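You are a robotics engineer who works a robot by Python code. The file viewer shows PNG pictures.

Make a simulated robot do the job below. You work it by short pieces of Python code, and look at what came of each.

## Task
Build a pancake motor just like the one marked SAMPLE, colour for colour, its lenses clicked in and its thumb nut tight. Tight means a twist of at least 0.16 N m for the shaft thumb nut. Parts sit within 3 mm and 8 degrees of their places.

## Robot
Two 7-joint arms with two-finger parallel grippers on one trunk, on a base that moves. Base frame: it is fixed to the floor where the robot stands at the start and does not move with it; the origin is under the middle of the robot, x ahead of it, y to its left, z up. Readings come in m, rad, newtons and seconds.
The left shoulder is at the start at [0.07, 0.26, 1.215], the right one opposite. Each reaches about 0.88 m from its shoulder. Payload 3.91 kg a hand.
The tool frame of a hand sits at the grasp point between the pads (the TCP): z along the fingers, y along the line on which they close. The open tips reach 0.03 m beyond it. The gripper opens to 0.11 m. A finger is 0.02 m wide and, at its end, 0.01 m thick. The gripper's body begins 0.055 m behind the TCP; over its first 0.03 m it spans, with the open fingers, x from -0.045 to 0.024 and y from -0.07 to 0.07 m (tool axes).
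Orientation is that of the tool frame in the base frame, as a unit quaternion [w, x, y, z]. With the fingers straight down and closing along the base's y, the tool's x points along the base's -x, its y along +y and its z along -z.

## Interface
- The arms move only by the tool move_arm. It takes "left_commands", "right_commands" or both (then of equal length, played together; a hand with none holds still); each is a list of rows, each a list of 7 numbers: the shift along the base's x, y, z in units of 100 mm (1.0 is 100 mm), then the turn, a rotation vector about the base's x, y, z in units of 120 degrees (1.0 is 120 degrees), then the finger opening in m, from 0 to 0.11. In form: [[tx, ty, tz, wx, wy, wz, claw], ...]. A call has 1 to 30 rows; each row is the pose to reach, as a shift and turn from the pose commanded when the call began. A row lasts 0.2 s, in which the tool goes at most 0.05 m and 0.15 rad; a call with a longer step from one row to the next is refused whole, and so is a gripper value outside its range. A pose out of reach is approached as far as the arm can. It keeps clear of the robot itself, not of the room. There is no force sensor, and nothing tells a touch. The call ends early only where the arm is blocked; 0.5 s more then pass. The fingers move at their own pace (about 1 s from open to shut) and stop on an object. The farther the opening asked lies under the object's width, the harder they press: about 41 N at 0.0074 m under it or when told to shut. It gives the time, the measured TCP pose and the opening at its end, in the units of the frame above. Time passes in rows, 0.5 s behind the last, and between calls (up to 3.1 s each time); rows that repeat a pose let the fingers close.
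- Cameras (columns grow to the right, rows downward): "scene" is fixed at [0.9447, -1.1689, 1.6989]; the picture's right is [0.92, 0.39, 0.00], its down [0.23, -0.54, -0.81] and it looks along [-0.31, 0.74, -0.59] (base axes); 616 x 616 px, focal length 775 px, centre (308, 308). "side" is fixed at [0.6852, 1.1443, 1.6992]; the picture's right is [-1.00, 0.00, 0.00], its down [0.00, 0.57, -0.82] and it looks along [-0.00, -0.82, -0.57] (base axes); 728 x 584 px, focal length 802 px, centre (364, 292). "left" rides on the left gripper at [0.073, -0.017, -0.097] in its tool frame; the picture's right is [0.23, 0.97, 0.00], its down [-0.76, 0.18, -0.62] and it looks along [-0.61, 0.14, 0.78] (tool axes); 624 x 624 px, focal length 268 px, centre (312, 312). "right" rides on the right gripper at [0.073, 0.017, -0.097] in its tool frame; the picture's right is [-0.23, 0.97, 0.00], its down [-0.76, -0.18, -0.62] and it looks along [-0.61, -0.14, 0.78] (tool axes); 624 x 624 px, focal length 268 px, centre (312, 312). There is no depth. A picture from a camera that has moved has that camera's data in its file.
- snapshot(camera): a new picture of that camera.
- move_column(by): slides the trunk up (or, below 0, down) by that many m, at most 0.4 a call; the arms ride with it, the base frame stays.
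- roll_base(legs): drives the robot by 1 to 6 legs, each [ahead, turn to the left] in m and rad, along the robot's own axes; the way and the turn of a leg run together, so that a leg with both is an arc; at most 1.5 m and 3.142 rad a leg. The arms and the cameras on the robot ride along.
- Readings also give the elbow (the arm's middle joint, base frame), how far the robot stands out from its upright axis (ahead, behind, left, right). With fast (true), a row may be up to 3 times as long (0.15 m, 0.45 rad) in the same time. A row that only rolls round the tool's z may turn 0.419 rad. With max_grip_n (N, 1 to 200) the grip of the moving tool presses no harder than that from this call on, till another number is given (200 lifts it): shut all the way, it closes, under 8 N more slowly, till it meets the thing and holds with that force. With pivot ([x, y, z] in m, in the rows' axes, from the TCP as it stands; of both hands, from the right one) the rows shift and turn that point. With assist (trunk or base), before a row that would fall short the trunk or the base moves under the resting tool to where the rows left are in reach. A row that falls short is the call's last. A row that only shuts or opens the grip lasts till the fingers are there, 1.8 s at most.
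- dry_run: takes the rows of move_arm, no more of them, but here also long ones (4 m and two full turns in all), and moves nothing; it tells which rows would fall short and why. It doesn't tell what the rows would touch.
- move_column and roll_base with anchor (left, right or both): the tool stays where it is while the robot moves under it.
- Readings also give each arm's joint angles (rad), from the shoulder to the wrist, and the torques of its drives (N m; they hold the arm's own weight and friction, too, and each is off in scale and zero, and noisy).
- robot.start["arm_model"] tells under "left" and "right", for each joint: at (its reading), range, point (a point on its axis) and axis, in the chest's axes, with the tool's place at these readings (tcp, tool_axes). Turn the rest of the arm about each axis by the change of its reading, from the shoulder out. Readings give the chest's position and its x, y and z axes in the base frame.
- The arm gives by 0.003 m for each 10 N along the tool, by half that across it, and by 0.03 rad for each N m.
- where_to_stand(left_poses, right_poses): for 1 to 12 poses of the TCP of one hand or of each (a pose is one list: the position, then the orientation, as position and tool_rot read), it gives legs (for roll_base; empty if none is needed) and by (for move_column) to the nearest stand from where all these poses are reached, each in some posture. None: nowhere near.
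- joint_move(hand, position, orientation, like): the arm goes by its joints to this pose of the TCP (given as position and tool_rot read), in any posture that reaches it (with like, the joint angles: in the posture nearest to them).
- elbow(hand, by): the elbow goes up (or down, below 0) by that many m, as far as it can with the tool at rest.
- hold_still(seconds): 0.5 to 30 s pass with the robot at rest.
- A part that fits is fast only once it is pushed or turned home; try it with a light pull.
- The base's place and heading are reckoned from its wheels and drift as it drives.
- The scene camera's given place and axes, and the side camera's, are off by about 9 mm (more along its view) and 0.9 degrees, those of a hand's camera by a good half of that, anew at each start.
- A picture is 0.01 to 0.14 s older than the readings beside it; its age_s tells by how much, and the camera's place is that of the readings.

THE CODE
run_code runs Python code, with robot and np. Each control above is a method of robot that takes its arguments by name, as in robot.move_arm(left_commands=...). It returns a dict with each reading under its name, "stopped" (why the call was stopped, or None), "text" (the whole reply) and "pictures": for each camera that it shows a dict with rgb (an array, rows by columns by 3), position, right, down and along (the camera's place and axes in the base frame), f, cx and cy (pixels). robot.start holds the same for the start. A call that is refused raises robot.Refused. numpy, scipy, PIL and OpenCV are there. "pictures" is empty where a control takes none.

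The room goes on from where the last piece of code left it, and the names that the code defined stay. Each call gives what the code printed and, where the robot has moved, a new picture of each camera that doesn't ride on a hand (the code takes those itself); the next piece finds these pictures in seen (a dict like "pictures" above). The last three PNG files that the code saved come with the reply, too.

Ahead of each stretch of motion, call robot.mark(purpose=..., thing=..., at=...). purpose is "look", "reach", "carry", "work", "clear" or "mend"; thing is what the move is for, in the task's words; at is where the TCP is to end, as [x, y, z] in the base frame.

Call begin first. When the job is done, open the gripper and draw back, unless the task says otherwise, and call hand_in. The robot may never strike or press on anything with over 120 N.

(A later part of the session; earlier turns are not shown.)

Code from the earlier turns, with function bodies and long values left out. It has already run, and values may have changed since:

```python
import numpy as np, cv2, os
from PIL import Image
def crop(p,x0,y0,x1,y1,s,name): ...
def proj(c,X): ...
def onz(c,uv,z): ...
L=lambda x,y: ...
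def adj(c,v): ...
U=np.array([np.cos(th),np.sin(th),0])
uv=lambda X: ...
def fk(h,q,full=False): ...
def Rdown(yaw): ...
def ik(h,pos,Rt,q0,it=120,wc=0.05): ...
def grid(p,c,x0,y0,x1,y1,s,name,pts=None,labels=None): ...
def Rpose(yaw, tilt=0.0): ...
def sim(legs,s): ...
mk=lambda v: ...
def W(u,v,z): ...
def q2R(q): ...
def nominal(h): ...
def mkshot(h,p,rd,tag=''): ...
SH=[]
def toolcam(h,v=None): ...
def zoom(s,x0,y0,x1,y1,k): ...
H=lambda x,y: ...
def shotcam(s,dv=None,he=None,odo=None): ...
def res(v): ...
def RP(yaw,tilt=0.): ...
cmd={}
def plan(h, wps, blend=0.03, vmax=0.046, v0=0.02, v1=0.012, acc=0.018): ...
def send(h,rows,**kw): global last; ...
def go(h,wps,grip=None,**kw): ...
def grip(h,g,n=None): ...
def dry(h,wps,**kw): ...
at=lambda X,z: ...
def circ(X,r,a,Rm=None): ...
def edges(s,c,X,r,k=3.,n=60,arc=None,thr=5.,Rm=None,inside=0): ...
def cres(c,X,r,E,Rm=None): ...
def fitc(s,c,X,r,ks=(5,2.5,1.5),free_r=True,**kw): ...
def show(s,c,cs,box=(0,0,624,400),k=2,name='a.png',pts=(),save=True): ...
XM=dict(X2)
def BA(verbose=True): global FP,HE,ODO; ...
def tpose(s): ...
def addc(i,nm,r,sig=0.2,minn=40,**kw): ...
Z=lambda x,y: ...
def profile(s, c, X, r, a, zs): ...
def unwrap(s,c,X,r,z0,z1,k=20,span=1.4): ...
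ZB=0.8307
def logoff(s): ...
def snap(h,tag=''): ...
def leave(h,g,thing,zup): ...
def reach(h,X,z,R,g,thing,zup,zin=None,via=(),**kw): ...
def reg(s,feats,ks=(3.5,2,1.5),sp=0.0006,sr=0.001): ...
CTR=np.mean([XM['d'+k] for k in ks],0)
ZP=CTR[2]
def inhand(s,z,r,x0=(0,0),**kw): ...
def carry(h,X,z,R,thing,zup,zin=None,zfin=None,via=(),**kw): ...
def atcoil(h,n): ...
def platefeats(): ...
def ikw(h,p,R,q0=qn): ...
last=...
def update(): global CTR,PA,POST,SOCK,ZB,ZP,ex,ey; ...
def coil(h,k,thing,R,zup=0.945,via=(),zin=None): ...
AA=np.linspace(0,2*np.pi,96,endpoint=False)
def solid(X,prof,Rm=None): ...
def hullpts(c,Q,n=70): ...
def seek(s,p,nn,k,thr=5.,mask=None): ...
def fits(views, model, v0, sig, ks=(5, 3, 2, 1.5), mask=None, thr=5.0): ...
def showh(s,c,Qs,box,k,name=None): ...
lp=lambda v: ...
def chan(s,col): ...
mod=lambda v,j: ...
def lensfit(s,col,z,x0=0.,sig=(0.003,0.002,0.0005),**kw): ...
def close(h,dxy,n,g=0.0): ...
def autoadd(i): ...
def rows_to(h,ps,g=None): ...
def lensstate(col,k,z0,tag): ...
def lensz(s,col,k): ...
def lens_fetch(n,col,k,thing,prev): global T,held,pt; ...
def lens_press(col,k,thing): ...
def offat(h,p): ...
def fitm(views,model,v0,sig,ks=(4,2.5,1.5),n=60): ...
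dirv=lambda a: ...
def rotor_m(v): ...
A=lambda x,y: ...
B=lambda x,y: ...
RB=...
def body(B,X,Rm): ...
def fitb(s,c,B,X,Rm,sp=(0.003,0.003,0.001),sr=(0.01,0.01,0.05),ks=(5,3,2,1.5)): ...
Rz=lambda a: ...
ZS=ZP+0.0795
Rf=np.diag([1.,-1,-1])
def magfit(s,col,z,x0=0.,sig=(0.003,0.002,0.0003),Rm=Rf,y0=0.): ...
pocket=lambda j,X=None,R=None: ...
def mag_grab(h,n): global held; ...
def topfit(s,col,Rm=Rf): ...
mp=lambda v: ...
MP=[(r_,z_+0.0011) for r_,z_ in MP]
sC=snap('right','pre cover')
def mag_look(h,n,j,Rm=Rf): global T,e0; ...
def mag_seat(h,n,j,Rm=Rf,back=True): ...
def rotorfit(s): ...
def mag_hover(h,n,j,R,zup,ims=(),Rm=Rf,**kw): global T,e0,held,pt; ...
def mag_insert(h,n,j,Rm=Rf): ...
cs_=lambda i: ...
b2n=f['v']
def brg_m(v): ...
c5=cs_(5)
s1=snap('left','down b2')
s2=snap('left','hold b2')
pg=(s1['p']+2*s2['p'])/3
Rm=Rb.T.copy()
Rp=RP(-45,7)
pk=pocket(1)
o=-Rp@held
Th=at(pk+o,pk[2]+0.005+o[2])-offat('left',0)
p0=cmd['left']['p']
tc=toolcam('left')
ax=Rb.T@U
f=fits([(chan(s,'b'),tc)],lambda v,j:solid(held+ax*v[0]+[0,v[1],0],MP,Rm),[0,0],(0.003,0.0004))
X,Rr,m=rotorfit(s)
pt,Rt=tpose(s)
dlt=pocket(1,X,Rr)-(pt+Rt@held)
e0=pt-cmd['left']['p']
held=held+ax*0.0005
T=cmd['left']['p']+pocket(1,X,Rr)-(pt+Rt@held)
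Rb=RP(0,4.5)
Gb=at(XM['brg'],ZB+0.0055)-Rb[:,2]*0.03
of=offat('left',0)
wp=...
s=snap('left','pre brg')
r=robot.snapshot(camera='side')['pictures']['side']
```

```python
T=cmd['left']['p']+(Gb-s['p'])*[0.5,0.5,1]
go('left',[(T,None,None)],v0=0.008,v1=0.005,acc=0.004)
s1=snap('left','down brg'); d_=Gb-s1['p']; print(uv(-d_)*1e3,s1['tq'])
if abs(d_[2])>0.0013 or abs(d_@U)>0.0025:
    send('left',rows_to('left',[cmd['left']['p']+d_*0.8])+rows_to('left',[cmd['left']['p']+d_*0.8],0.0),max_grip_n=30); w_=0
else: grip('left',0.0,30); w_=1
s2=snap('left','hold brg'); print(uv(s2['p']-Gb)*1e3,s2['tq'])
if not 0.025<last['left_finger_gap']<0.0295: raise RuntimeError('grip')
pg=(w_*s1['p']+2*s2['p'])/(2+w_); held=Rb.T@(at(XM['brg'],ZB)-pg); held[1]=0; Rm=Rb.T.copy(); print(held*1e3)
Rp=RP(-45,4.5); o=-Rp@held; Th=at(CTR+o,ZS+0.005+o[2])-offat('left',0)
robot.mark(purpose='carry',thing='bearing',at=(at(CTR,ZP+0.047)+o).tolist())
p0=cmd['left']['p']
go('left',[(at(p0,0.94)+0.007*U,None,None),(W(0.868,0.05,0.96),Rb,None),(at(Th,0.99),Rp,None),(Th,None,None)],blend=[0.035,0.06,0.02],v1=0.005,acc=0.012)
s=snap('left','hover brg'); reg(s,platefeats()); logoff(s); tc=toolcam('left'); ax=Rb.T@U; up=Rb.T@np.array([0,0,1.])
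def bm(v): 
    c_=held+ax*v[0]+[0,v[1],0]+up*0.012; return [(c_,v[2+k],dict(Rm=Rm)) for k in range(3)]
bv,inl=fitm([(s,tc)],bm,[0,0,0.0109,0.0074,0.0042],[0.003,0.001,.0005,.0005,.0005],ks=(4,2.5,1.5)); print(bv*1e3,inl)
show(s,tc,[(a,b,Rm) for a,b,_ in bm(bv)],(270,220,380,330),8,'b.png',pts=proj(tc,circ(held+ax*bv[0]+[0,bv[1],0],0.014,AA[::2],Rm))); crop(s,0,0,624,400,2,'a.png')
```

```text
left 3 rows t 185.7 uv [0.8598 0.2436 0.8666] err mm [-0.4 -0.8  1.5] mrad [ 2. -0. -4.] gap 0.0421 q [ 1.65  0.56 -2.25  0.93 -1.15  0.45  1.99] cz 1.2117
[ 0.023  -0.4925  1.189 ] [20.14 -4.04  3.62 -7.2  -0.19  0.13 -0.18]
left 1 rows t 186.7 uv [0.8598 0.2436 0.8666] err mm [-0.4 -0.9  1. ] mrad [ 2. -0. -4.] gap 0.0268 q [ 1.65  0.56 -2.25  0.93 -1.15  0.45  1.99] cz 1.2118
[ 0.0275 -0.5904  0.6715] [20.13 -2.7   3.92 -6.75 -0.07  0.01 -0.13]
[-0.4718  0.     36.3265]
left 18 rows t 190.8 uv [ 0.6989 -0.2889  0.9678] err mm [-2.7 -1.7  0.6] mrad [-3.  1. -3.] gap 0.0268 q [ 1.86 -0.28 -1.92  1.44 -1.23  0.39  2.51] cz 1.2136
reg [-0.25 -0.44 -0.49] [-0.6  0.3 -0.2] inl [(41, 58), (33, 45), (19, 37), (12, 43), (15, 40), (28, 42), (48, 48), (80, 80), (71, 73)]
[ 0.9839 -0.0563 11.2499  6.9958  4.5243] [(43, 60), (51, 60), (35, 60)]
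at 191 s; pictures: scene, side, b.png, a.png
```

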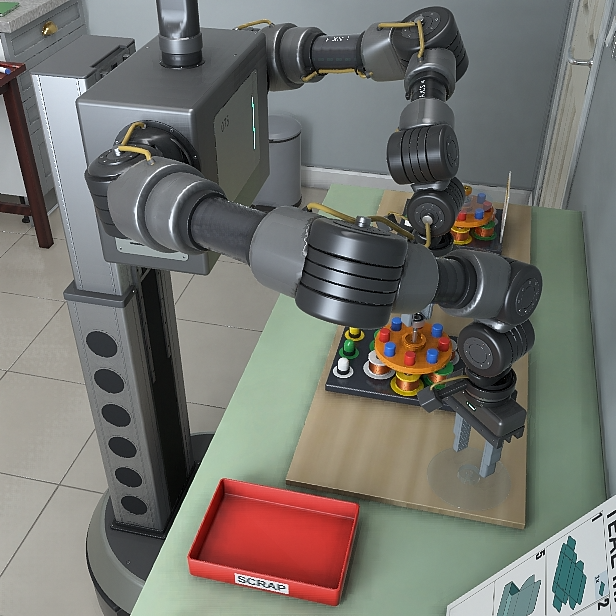

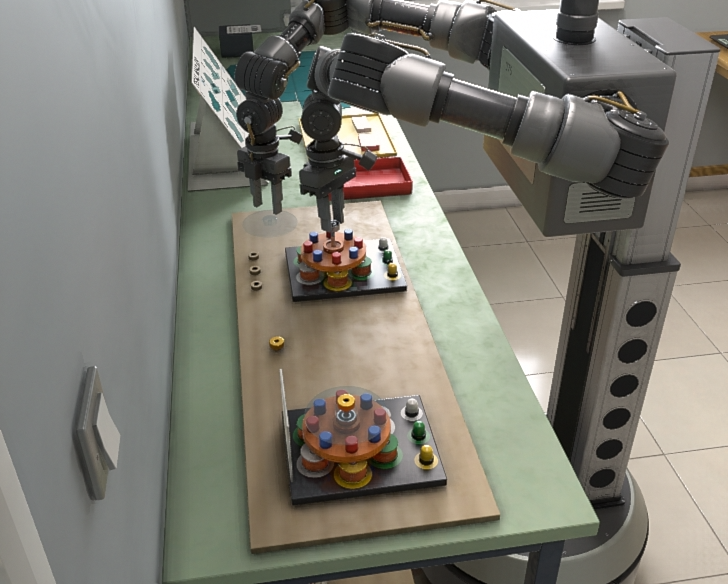

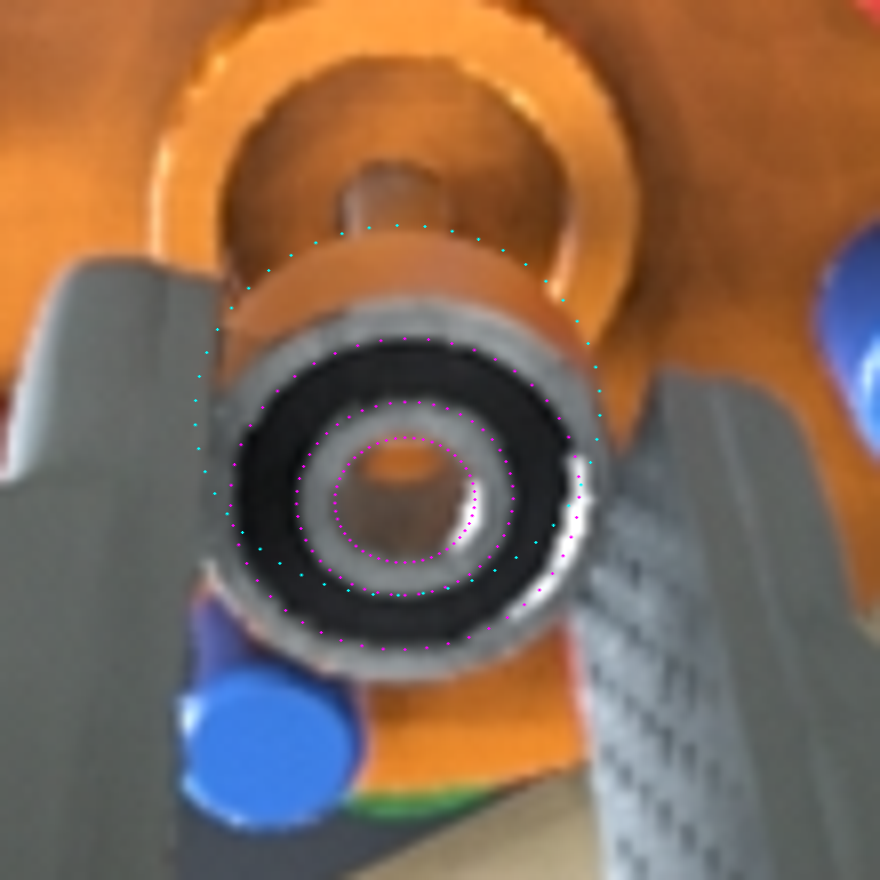

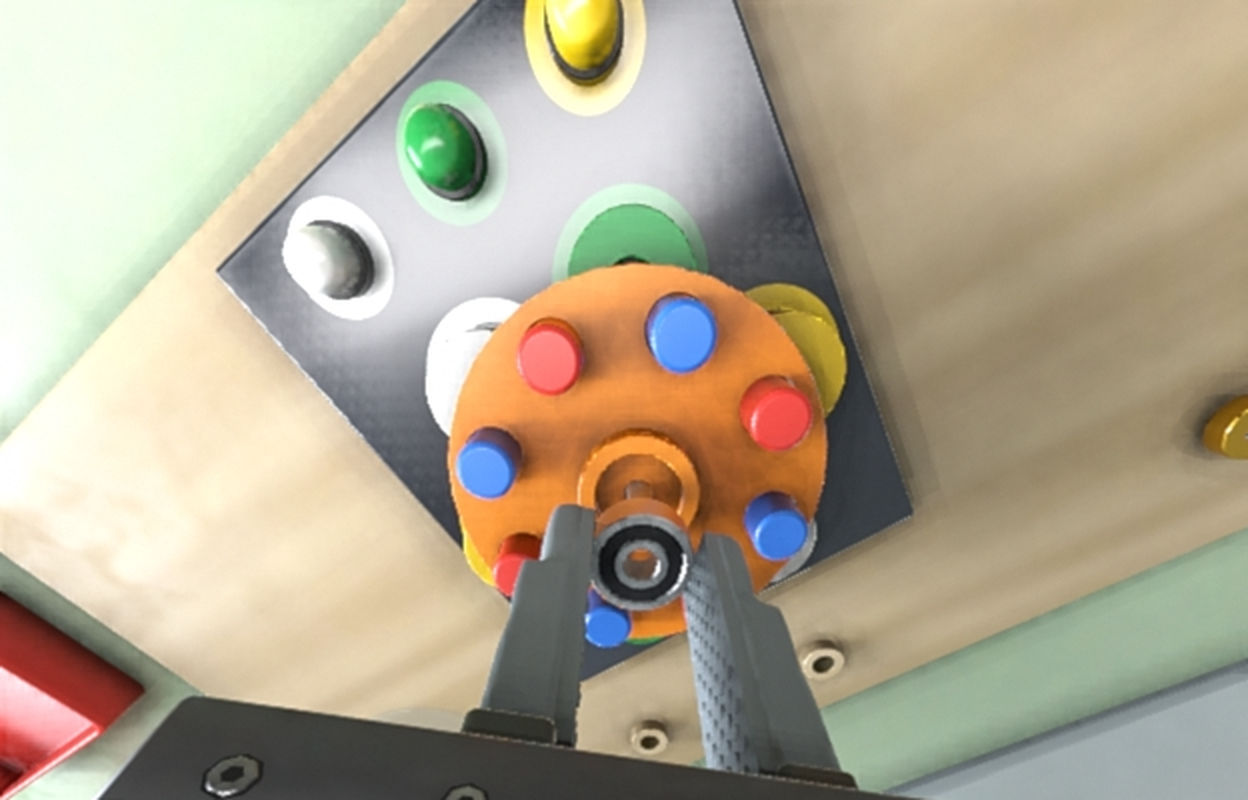

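```python
held=held+ax*(bv[0]+0.0002)+[0,bv[1],0]
def shaft_look(h,tag,zref):
    global T,e0,pt,Rt
    s=snap(h,tag); reg(s,platefeats()); pt,Rt=tpose(s); dlt=at(CTR,zref)-(pt+Rt@held); T=cmd[h]['p']+dlt; e0=pt-cmd[h]['p']; print(tag,'delta',uv(dlt)*1e3,'off',uv(e0)*1e3,s['tq']); return s,dlt
pt,Rt=tpose(s); dlt=at(CTR,ZS)-(pt+Rt@held); T=cmd['left']['p']+dlt; print(uv(dlt)*1e3)
if np.linalg.norm(dlt[:2])>0.0007:
    send('left',rows_to('left',[T+[0,0,0.0018]])); s,dlt=shaft_look('left','tip brg',ZS)
if np.linalg.norm(dlt[:2])>0.0015: raise RuntimeError('off')
send('left',rows_to('left',[T+[0,0,z] for z in(0.0005,-0.0025,-0.006)]))
s,dlt=shaft_look('left','enter brg',ZS)
bv,inl=fitm([(s,tc)],bm,[0,0,0.0112,0.007,0.0045],[0.003,0.001,.0005,.0005,.0005],ks=(4,2.5,1.5)); print(bv*1e3,inl)
show(s,tc,[(a,b,Rm) for a,b,_ in bm(bv)],(270,220,380,330),8,'b.png');
```

```text
[ 0.0716  1.5654 -4.9283]
left 1 rows t 191.2 uv [ 0.699  -0.2874  0.9647] err mm [-1.  -0.9  0.4] mrad [-3.  1. -3.] gap 0.0268 q [ 1.86 -0.28 -1.92  1.44 -1.22  0.39  2.51] cz 1.2135
reg [0.15 0.13 0.22] [-0.4  0.2  0.1] inl [(42, 59), (32, 49), (13, 33), (22, 48), (16, 37), (28, 39), (47, 47), (77, 79), (69, 72)]
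tip brg delta [-0.8629 -0.4627 -2.181 ] off [-1.1219 -0.892   0.9404] [17.13  2.4   6.68 -5.63 -0.09  0.04 -0.11]
left 3 rows t 192.1 uv [ 0.6982 -0.2878  0.9565] err mm [-0.8 -1.6  0.1] mrad [-3.  1. -3.] gap 0.0268 q [ 1.84 -0.29 -1.93  1.44 -1.22  0.37  2.51] cz 1.2135
reg [-0.63  0.38  0.59] [-0.3  0.5 -0.5] inl [(44, 53), (32, 45), (14, 36), (18, 46), (20, 46), (28, 40), (44, 44), (79, 79), (68, 70)]
enter brg delta [-0.2484  0.2197  5.9958] off [-0.8646 -1.1206  0.9442] [17.32  1.65  6.76 -5.98 -0.06  0.05 -0.11]
[-0.2101 -0.0526 11.2215  6.984   4.4566] [(43, 60), (51, 60), (37, 60)]
at 192 s; pictures: scene, side, b.png
```

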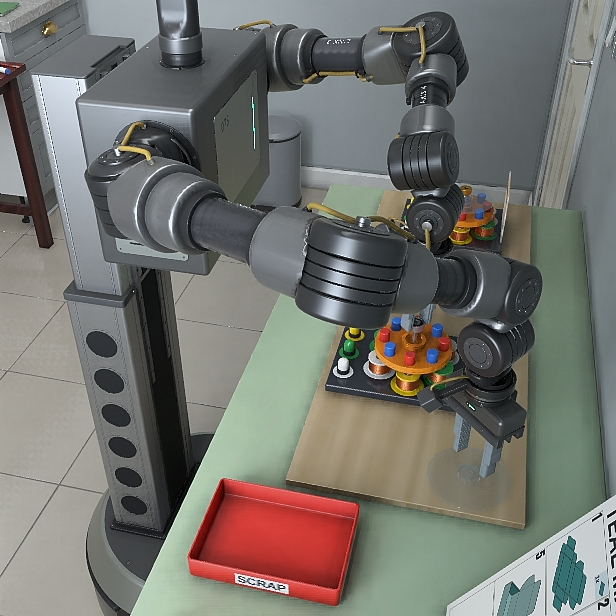

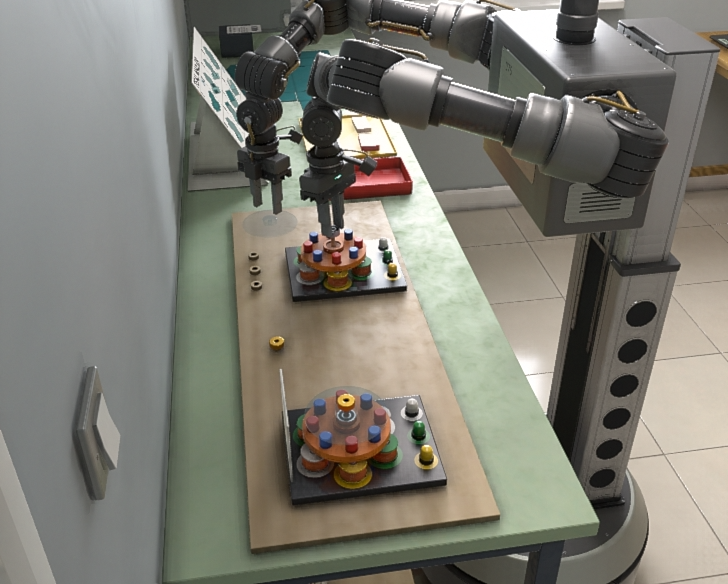

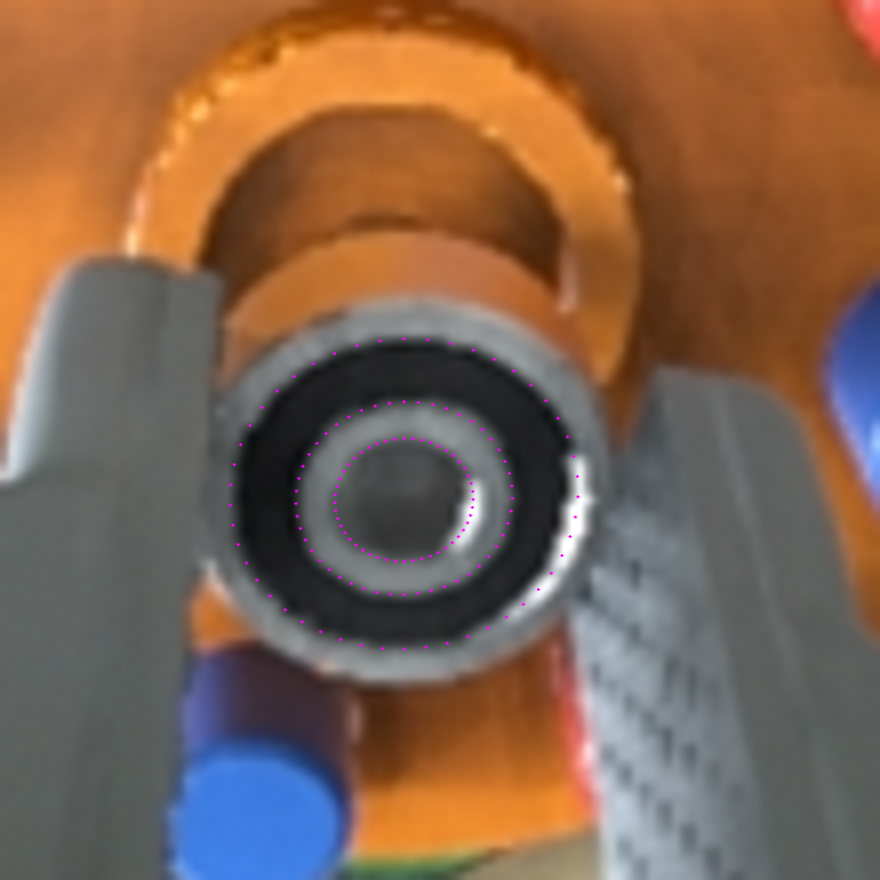

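```python
T=T+[0,0,(ZP+0.0468-0.001)-ZS]+W(-0.0002,0,0)
go('left',[(T,None,None)],vmax=0.01,v0=0.007,v1=0.003,acc=0.003)
s,dlt=shaft_look('left','seat brg',ZP+0.0468)
bv,inl=fitm([(s,tc)],bm,[0,0,0.0112,0.007,0.0045],[0.003,0.001,.0005,.0005,.0005],ks=(4,2.5,1.5)); print(bv*1e3,inl)
show(s,tc,[(a,b,Rm) for a,b,_ in bm(bv)],(270,220,380,330),8,'b.png'); crop(s,0,0,624,400,2,'a.png')
```

```text
left 5 rows t 193.3 uv [ 0.6977 -0.2876  0.9288] err mm [-0.9 -2.7  2.8] mrad [-2.  1.  0.] gap 0.0268 q [ 1.78 -0.3  -1.96  1.42 -1.2   0.33  2.5 ] cz 1.2137
reg [-0.43  0.62 -0.59] [-0.5 -0.2 -0.8] inl [(45, 50), (35, 51), (5, 20), (15, 41), (14, 39), (24, 36), (34, 34), (79, 80), (65, 66)]
seat brg delta [ 0.1669  0.3815 -0.119 ] off [-0.865  -1.5078  2.064 ] [15.54 -0.06  5.14 -5.43  0.33 -0.02 -0.17]
[-0.3992 -0.0861 11.0136  7.1559  4.4478] [(43, 59), (45, 60), (40, 56)]
at 193 s; pictures: scene, side, b.png, a.png
```

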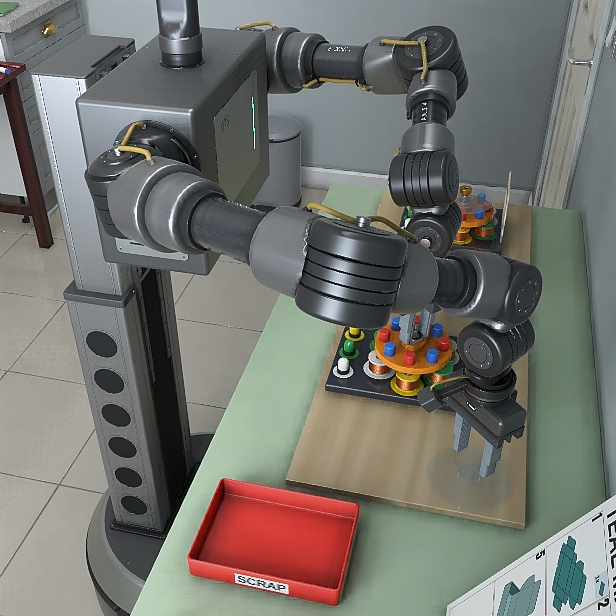

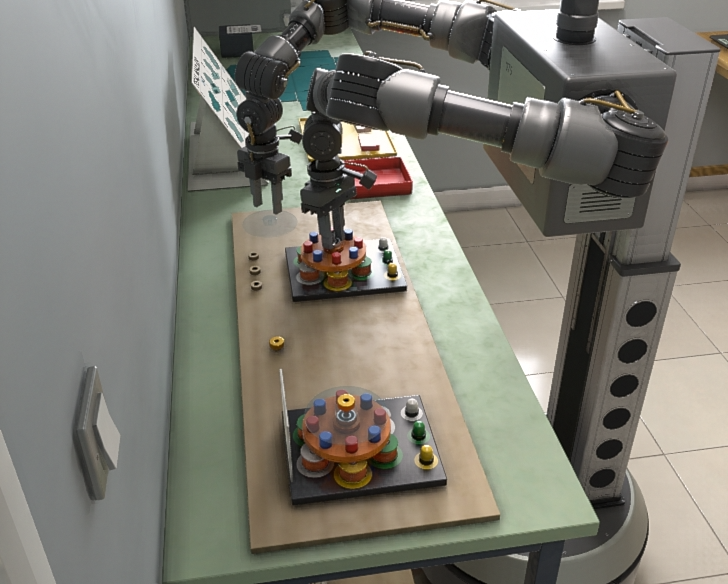

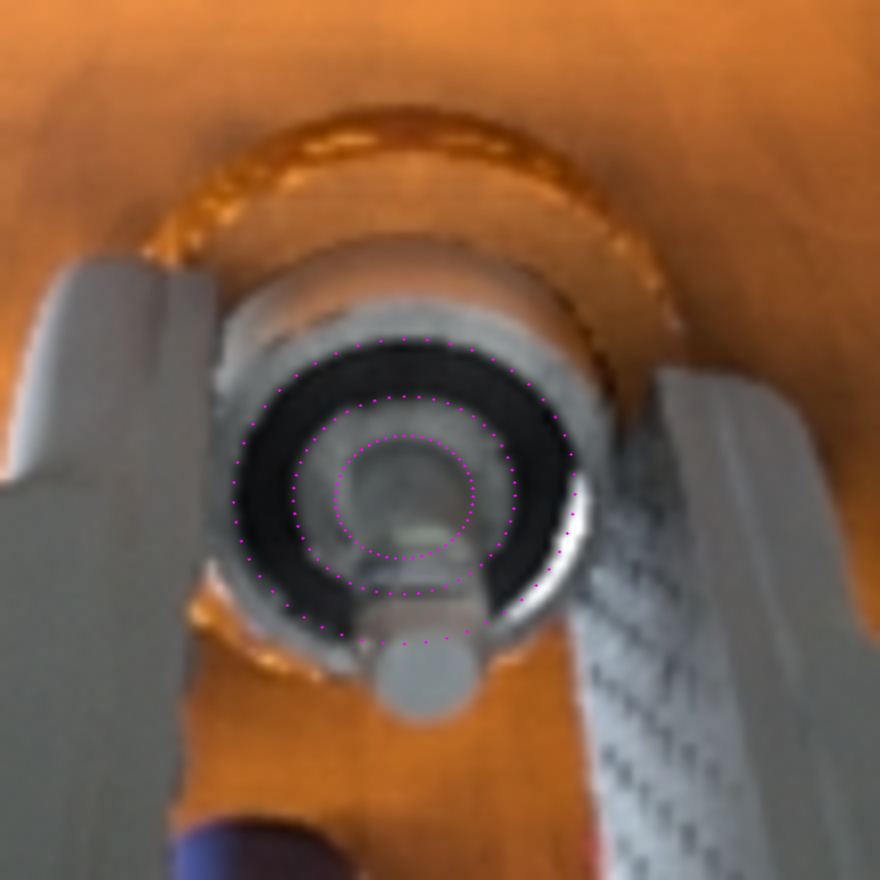

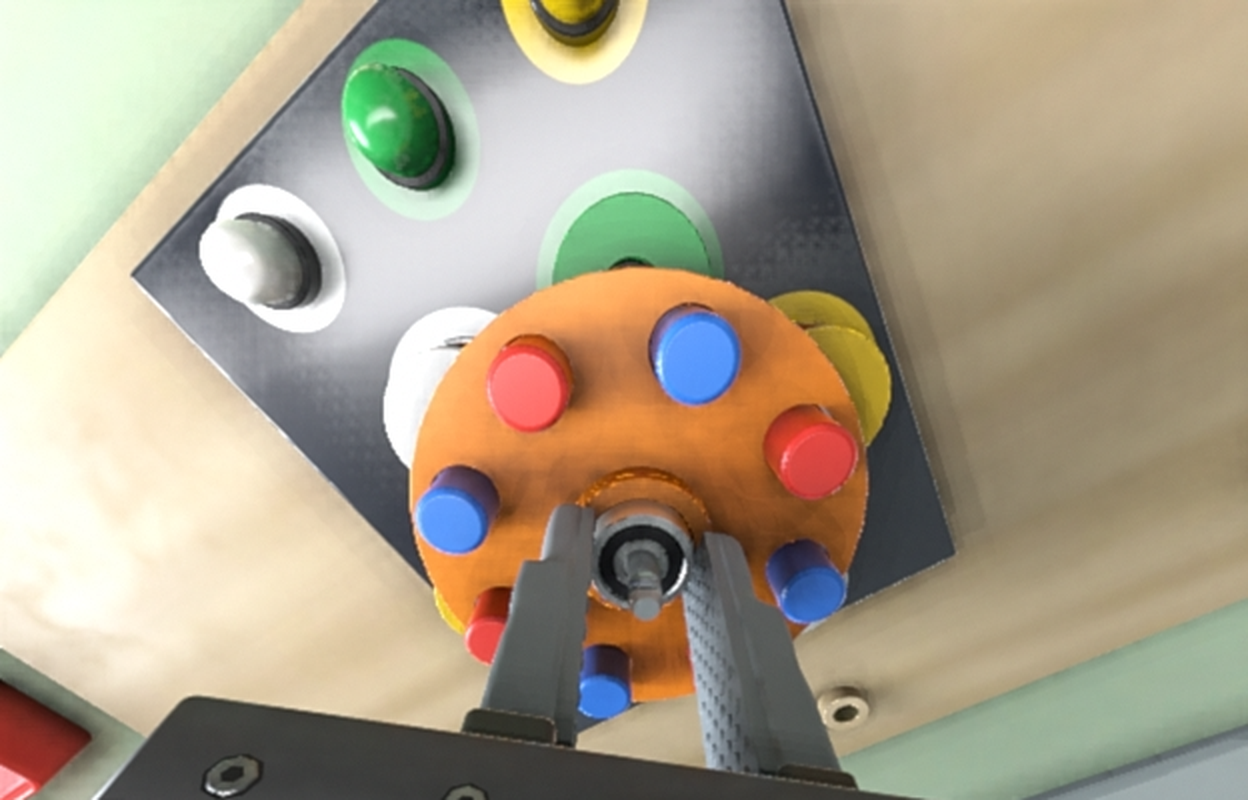

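```python
leave('left',0.042,'bearing',0.97)
Tn=at(XM['nut'],0.895)-offat('left',0)
robot.mark(purpose='reach',thing='thumb nut',at=at(XM['nut'],0.864).tolist())
go('left',[(at(cmd['left']['p'],0.982),None,None),(at(Tn,0.95),RP(-25),None),(Tn,None,None)],blend=[0.02,0.04],v1=0.008)
sN=snap('left','pre nut'); crop(sN,260,190,380,310,8,'b.png')
sC2=snap('right','pre cover b')
ids=[s['i'] for s in SH if s['tag'] in('seat y1','hover y1','hover rotor','hover r3','hover b4','pre rotor','over')]; print(ids)
kw=dict(thr=1.5)
c=shotcam(sC2); x0=onz(c,H(635,492),ZB+0.007); print(uv(x0))
cov_m=lambda v:[(np.r_[v[:2],v[2]],v[3],kw)]
CV,inl=fitm([(SH[i],cs_(i)) for i in ids+[29,sC['i'],sC2['i']]],cov_m,[*x0[:2],ZB+0.002,0.062],0.003,ks=(7,4,2.5,1.5),n=100); print(uv(CV[:3]),CV[2]-ZB,CV[3],inl)
def boost(s,box,k,g=3.):
    im=zoom(s,*box,k).astype(float); m=im.mean((0,1)); return ((im-m)*g+128).clip(0,255).astype(np.uint8)
def ov(s,X,hs,rb,half=32,k=9):
    c=shotcam(s); p=np.round(proj(c,at(X,ZB+0.007))).astype(int); box=(p[0]-half,p[1]-half,p[0]+half,p[1]+half); im=boost(s,box,k).copy()
    for z,r_ in [(ZB+0.003,rb),(ZB+hs,rb),(ZB+hs,0.0045)]:
        for q in proj(c,circ(at(X,z),r_,AA[::3])): cv2.circle(im,tuple(np.round((q-box[:2])*k).astype(int).tolist()),1,(255,0,255),-1)
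    return im
Image.fromarray(np.hstack([ov(s_,CV[:3],0.014,0.016) for s_ in(sC2,SH[28],SH[51])])).save('a.png')
```

```text
left 1 rows t 193.9 uv [ 0.6977 -0.2876  0.9288] err mm [-0.3 -2.2  0.4] mrad [-2.  2.  0.] gap 0.042 q [ 1.78 -0.3  -1.96  1.42 -1.2   0.33  2.5 ] cz 1.2135
left 10 rows t 196.4 uv [ 0.8257 -0.0689  0.8944] err mm [-1.3 -1.   0.7] mrad [-2.  1.  1.] gap 0.042 q [ 1.72  0.2  -2.08  1.42 -1.11  0.21  2.37] cz 1.2152
[24, 27, 28, 44, 46, 51, 60]
[ 0.8084 -0.5079  0.8385]
[ 0.8089 -0.508   0.8334] 0.0019259073109670899 0.060293981003509654 [(407, 724)]
at 196 s; pictures: scene, side, b.png, a.png
```

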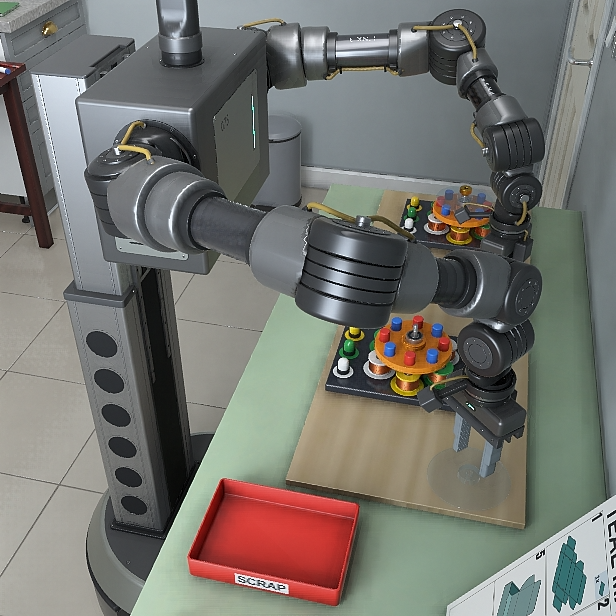

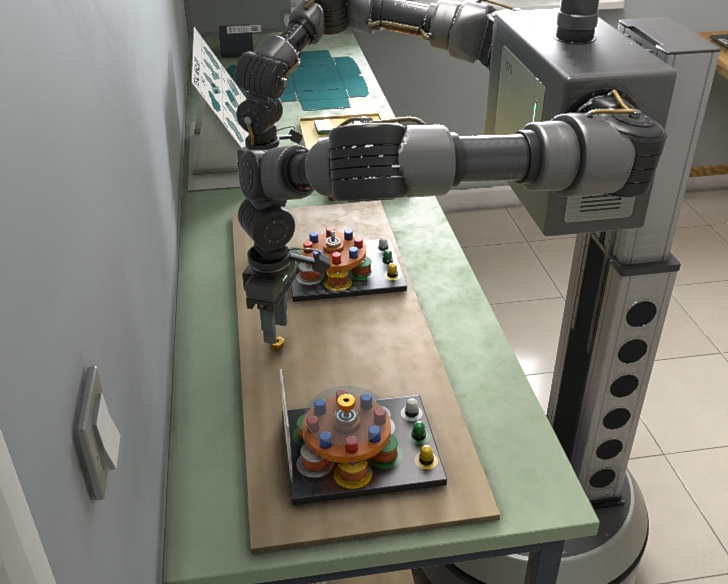

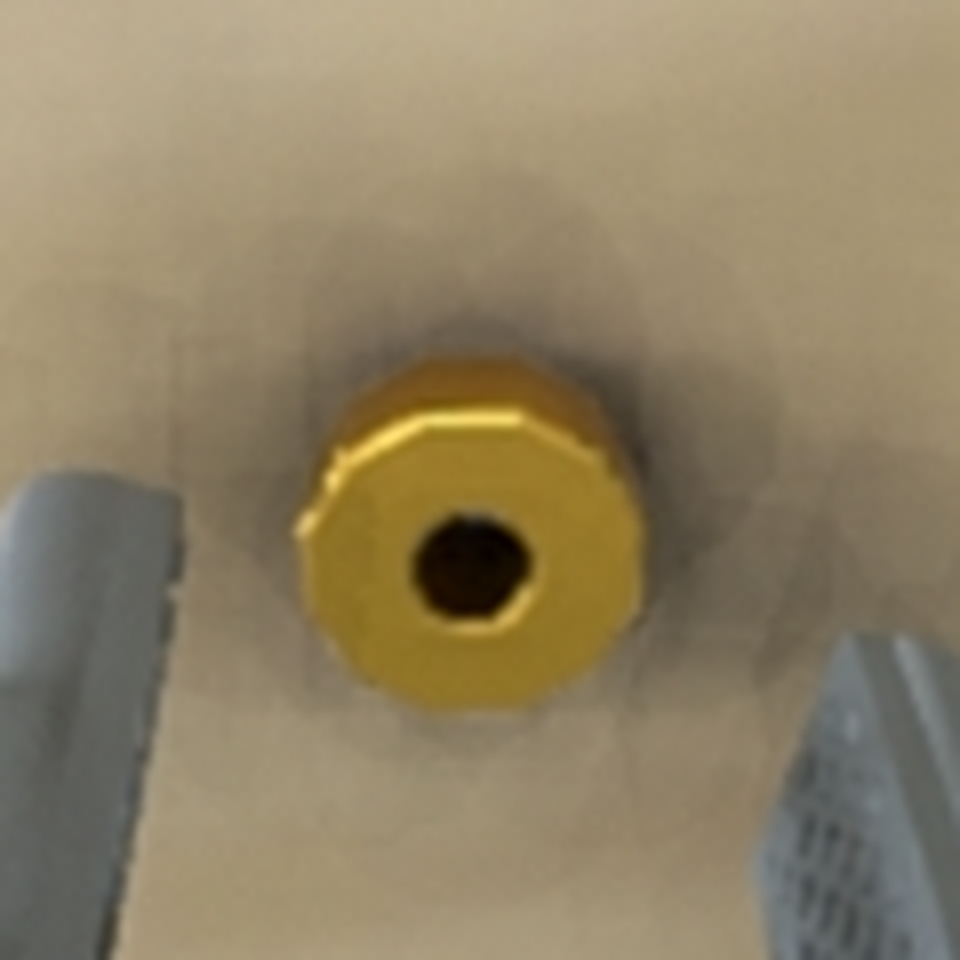

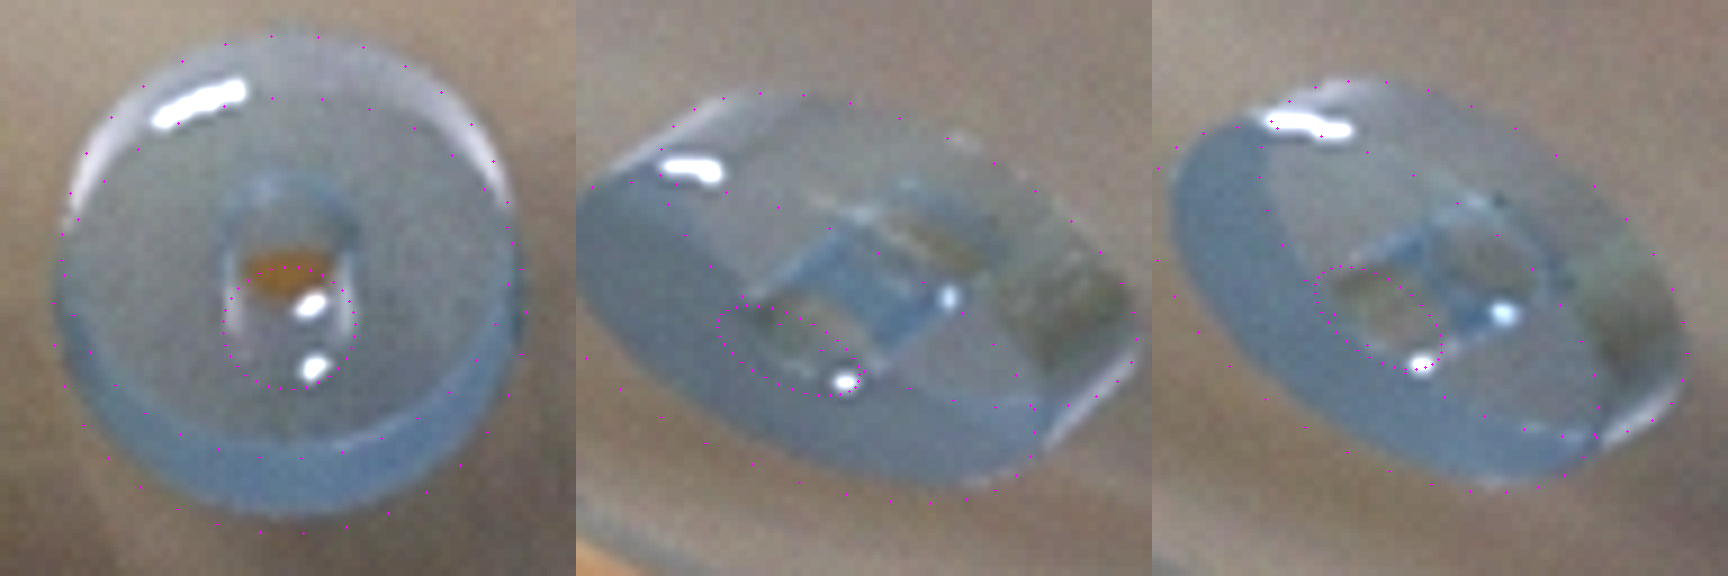

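```python
s=sC2; s['p']=(sC['p']+sC2['p'])/2; c=shotcam(s); f=fitc(s,c,CV[:3],CV[3],ks=(4,2.5,1.5),free_r=False,thr=1.5,n=100); print(uv(f['X']),f['n'],f['rms'])
fb=fits([(chan(s,'b'),c)],lambda v,j:solid(np.r_[v[:2],ZB],[(v[2],0.0025),(v[2],v[3])]),[*f['X'][:2],0.016,0.012],[0.0003,0.0003,0.002,0.002],thr=1.); print(fb)
BP=[(fb['v'][2],0.0025),(fb['v'][2],fb['v'][3])]
T=cmd['right']['p']+at(f['X'],ZB+0.0348)-s['p']
robot.mark(purpose='reach',thing='clear cover',at=at(f['X'],ZB+0.0348).tolist())
go('right',[(T,None,None)],v0=0.012,v1=0.005,acc=0.006)
s1=snap('right','down cover'); tc=toolcam('right'); zt=s1['p'][2]-ZB; print(zt,s1['tq'])
f=fitc(s1,tc,[0,0,zt-0.0019],CV[3],ks=(5,3,1.5),free_r=False,thr=1.5,n=100); print(f['X']*1e3,f['n'],f['rms'])
close('right',f['X'][:2]*[1 if abs(f['X'][0])>0.002 else 0,1 if abs(f['X'][1])>0.0015 else 0],25)
s2=snap('right','hold cover'); zt=(zt+2*(s2['p'][2]-ZB))/3
hv,inl=fitm([(s2,tc)],lambda v:[(v,CV[3],kw)],[0,0,zt-0.0019],[0.003,0.003,0.0005],ks=(5,3,1.5),n=100); print(hv*1e3,inl,zt)
held=hv+[0,0,0.0019]
im=show(s2,tc,[(hv,CV[3])],(180,120,460,380),3,save=False,pts=hullpts(tc,solid(held,BP,Rf))[0])
carry('right',CTR-RP(45)@held*[1,1,0],ZS+0.005+held[2],RP(45),'clear cover',0.985,zin=0.985,zfin=ZP+0.059+held[2],blend=[0.06,0.016],v1=0.005,acc=0.012)
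s,dlt=shaft_look('right','hover cover',ZS); logoff(s)
h2,inl=fitm([(s,tc)],lambda v:[(v,CV[3],kw)],hv,[0.003,0.003,0.0005],ks=(3,2,1.5),n=100); print(h2*1e3,inl)
Image.fromarray(np.hstack([im,show(s,tc,[(hv,CV[3])],(180,120,460,380),3,save=False,pts=hullpts(tc,solid(held,BP,Rf))[0])])).save('a.png')
c=shotcam(s); show(s,tc,[(held,0.0045),(held-[0,0,0.012],0.0045)],(275,230,360,330),9,'b.png',pts=proj(c,circ(at(CTR,ZS),0.0028,AA[::4])));
```

```text
[ 0.809  -0.5082  0.8334] 87 0.25599358249762943
{'v': array([ 0.877 , -0.3793,  0.0162,  0.011 ]), 'n': 70, 'N': 70, 'rms': 0.19565361921921903}
right 4 rows t 197.5 uv [ 0.8071 -0.5084  0.8676] err mm [ 1.3 -0.6 -0.8] mrad [ 4.  1. -5.] gap 0.0459 q [ 1.69  0.58 -2.12  1.55 -1.09  0.11  1.76] cz 1.2152
0.035266075593971324 [23.04 -1.11  6.76  0.42  0.08  0.09  0.01]
[-0.9471 -0.3696 33.3661] 72 0.3179671370193078
right 1 rows t 198.7 uv [ 0.8071 -0.5084  0.8676] err mm [ 1.1 -0.1 -0.5] mrad [ 4.  1. -5.] gap 0.0304 q [ 1.69  0.58 -2.12  1.55 -1.09  0.11  1.76] cz 1.2152
[-0.7087 -0.7245 35.7401] [(50, 89)] 0.03547147576492038
right 11 rows t 201.2 uv [ 0.6953 -0.2879  0.97  ] err mm [ 1.5  0.3 -1.5] mrad [ 4.  1. -5.] gap 0.0304 q [ 1.88  0.2  -1.94  1.98 -1.17  0.16  2.56] cz 1.2152
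reg [-0.64 -0.33  0.74] [-0.3  0.4 -1.6] inl [(27, 41), (45, 51), (32, 41), (17, 40), (16, 49), (15, 38), (70, 73), (80, 80), (35, 35)]
hover cover delta [-1.269  -0.2023 -3.8744] off [ 1.1904  0.0548 -1.2979] [21.35  1.33  7.06 -0.42  0.12 -0.04 -0.06]
[-0.5804 -0.1552 34.3804] [(53, 91)]
at 201 s; pictures: scene, side, a.png, b.png
```

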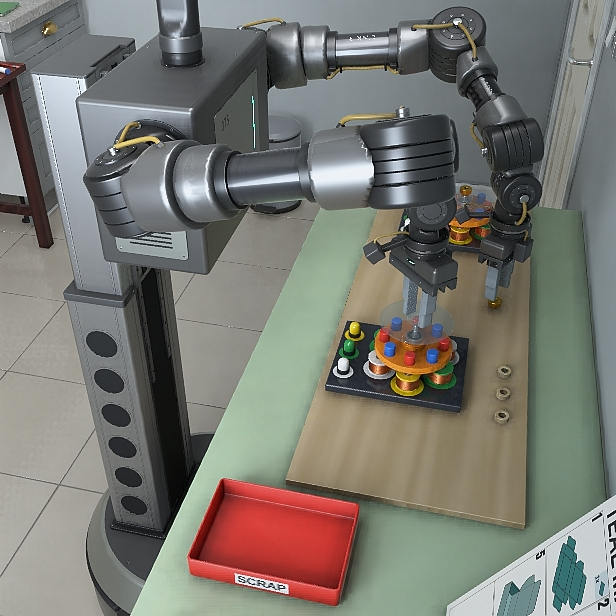

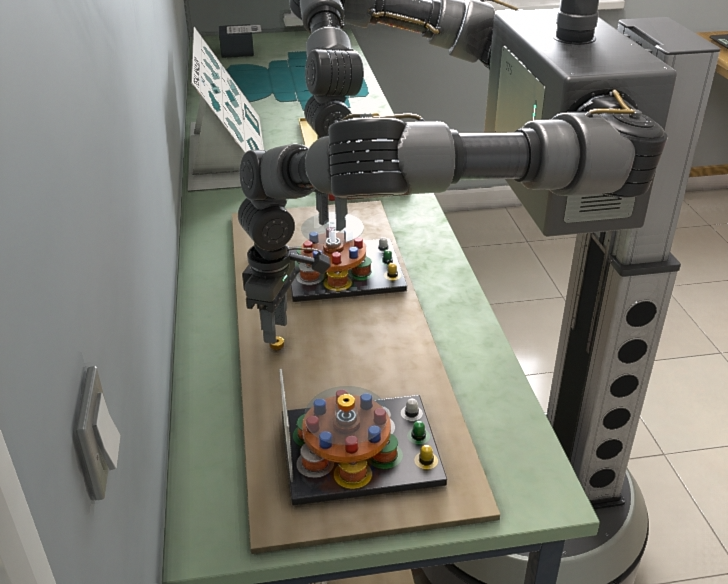

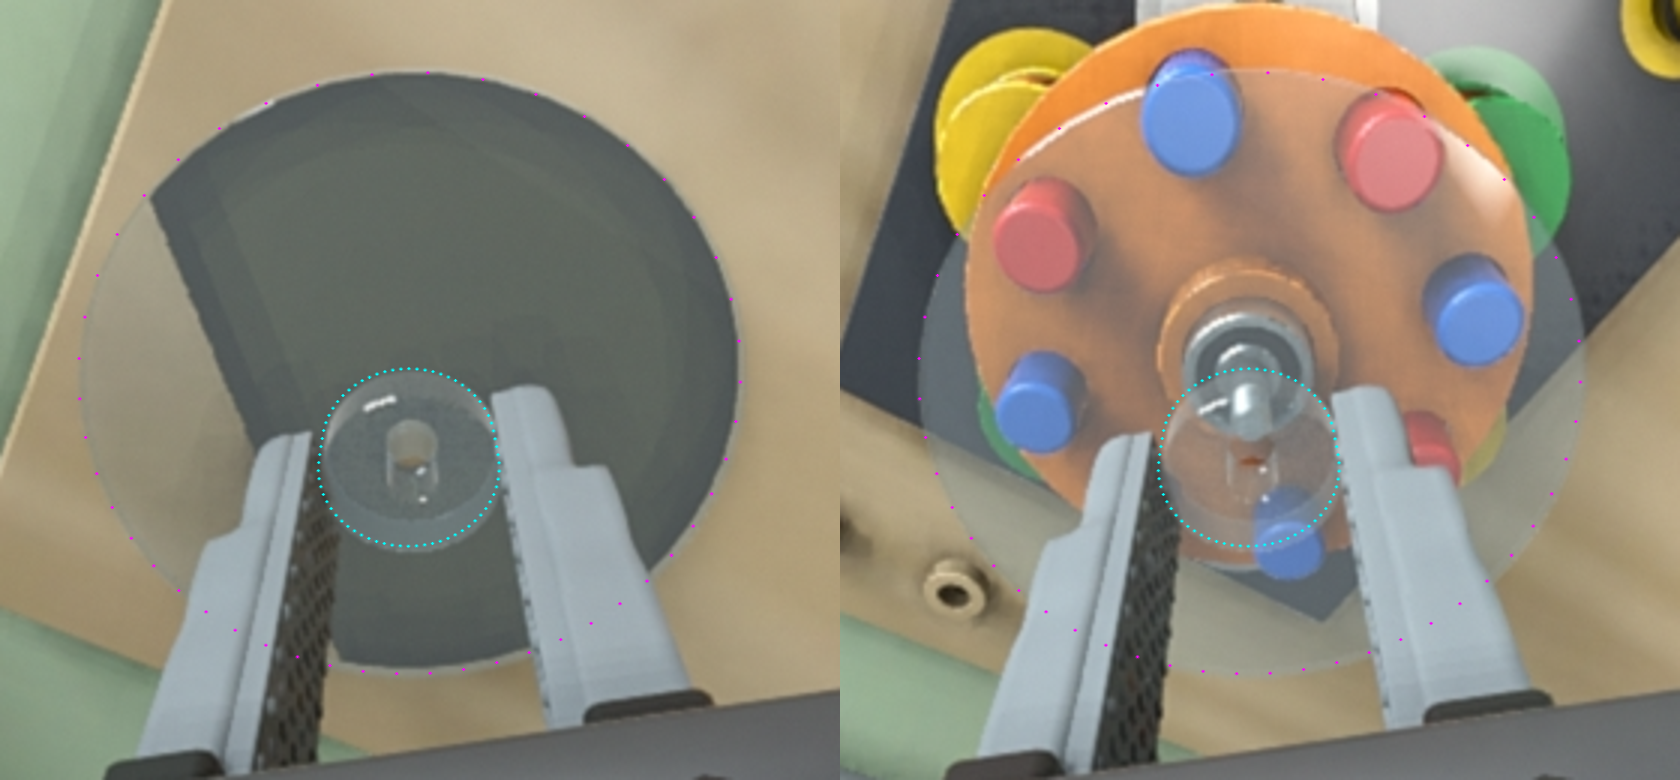

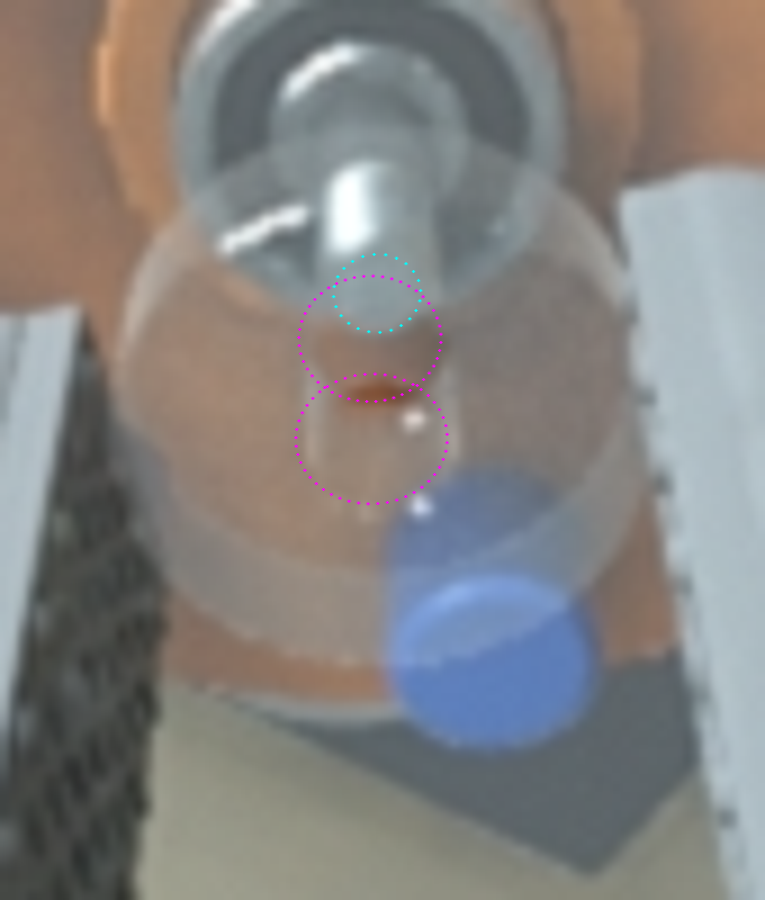

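```python
import inspect
s=snap('right','hover cover2'); reg(s,platefeats()); pt,Rt=tpose(s)
print(uv(pt), s['tq'])
Image.fromarray(s['rgb']).save('a.png') if 'rgb' in s else print(s.keys())
print(CV, BP)
```

```text
reg [-0.64 -0.34  0.8 ] [-0.3  0.3 -1.7] inl [(27, 43), (45, 52), (32, 40), (16, 41), (17, 47), (15, 36), (67, 73), (80, 80), (35, 35)]
[ 0.6965 -0.2879  0.9688] [21.35  1.33  7.06 -0.42  0.12 -0.04 -0.06]
[ 0.8768 -0.3791  0.8334  0.0603] [(np.float64(0.016178956719819577), 0.0025), (np.float64(0.016178956719819577), np.float64(0.010996066370492698))]
at 201 s; pictures: a.png
```

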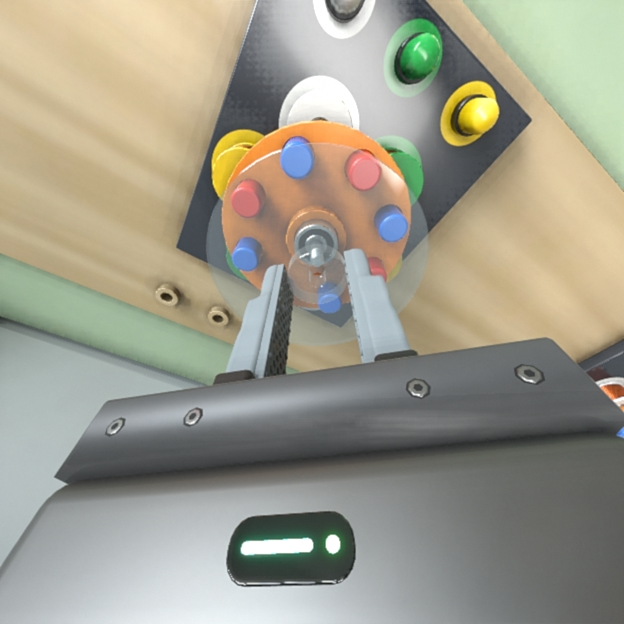

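```python
held=np.array([-0.00065,-0.0001,0.036])
tc=toolcam('right')
ez=np.array([0,0,1.])
a=show(s,tc,[(held,0.0603),(held-ez*0.0025,0.0603),(held,0.0045),(held-ez*0.011,0.0045),(held-ez*0.011,0.016)],box=(190,120,450,360),k=4,name='a.png')
crop(s,270,200,370,310,9,'b.png')
print(uv(at(CTR,ZS)-(pt+Rt@held))*1e3)
```

```text
[-0.7929 -0.59   -5.5828]
at 201 s; pictures: a.png, b.png
```

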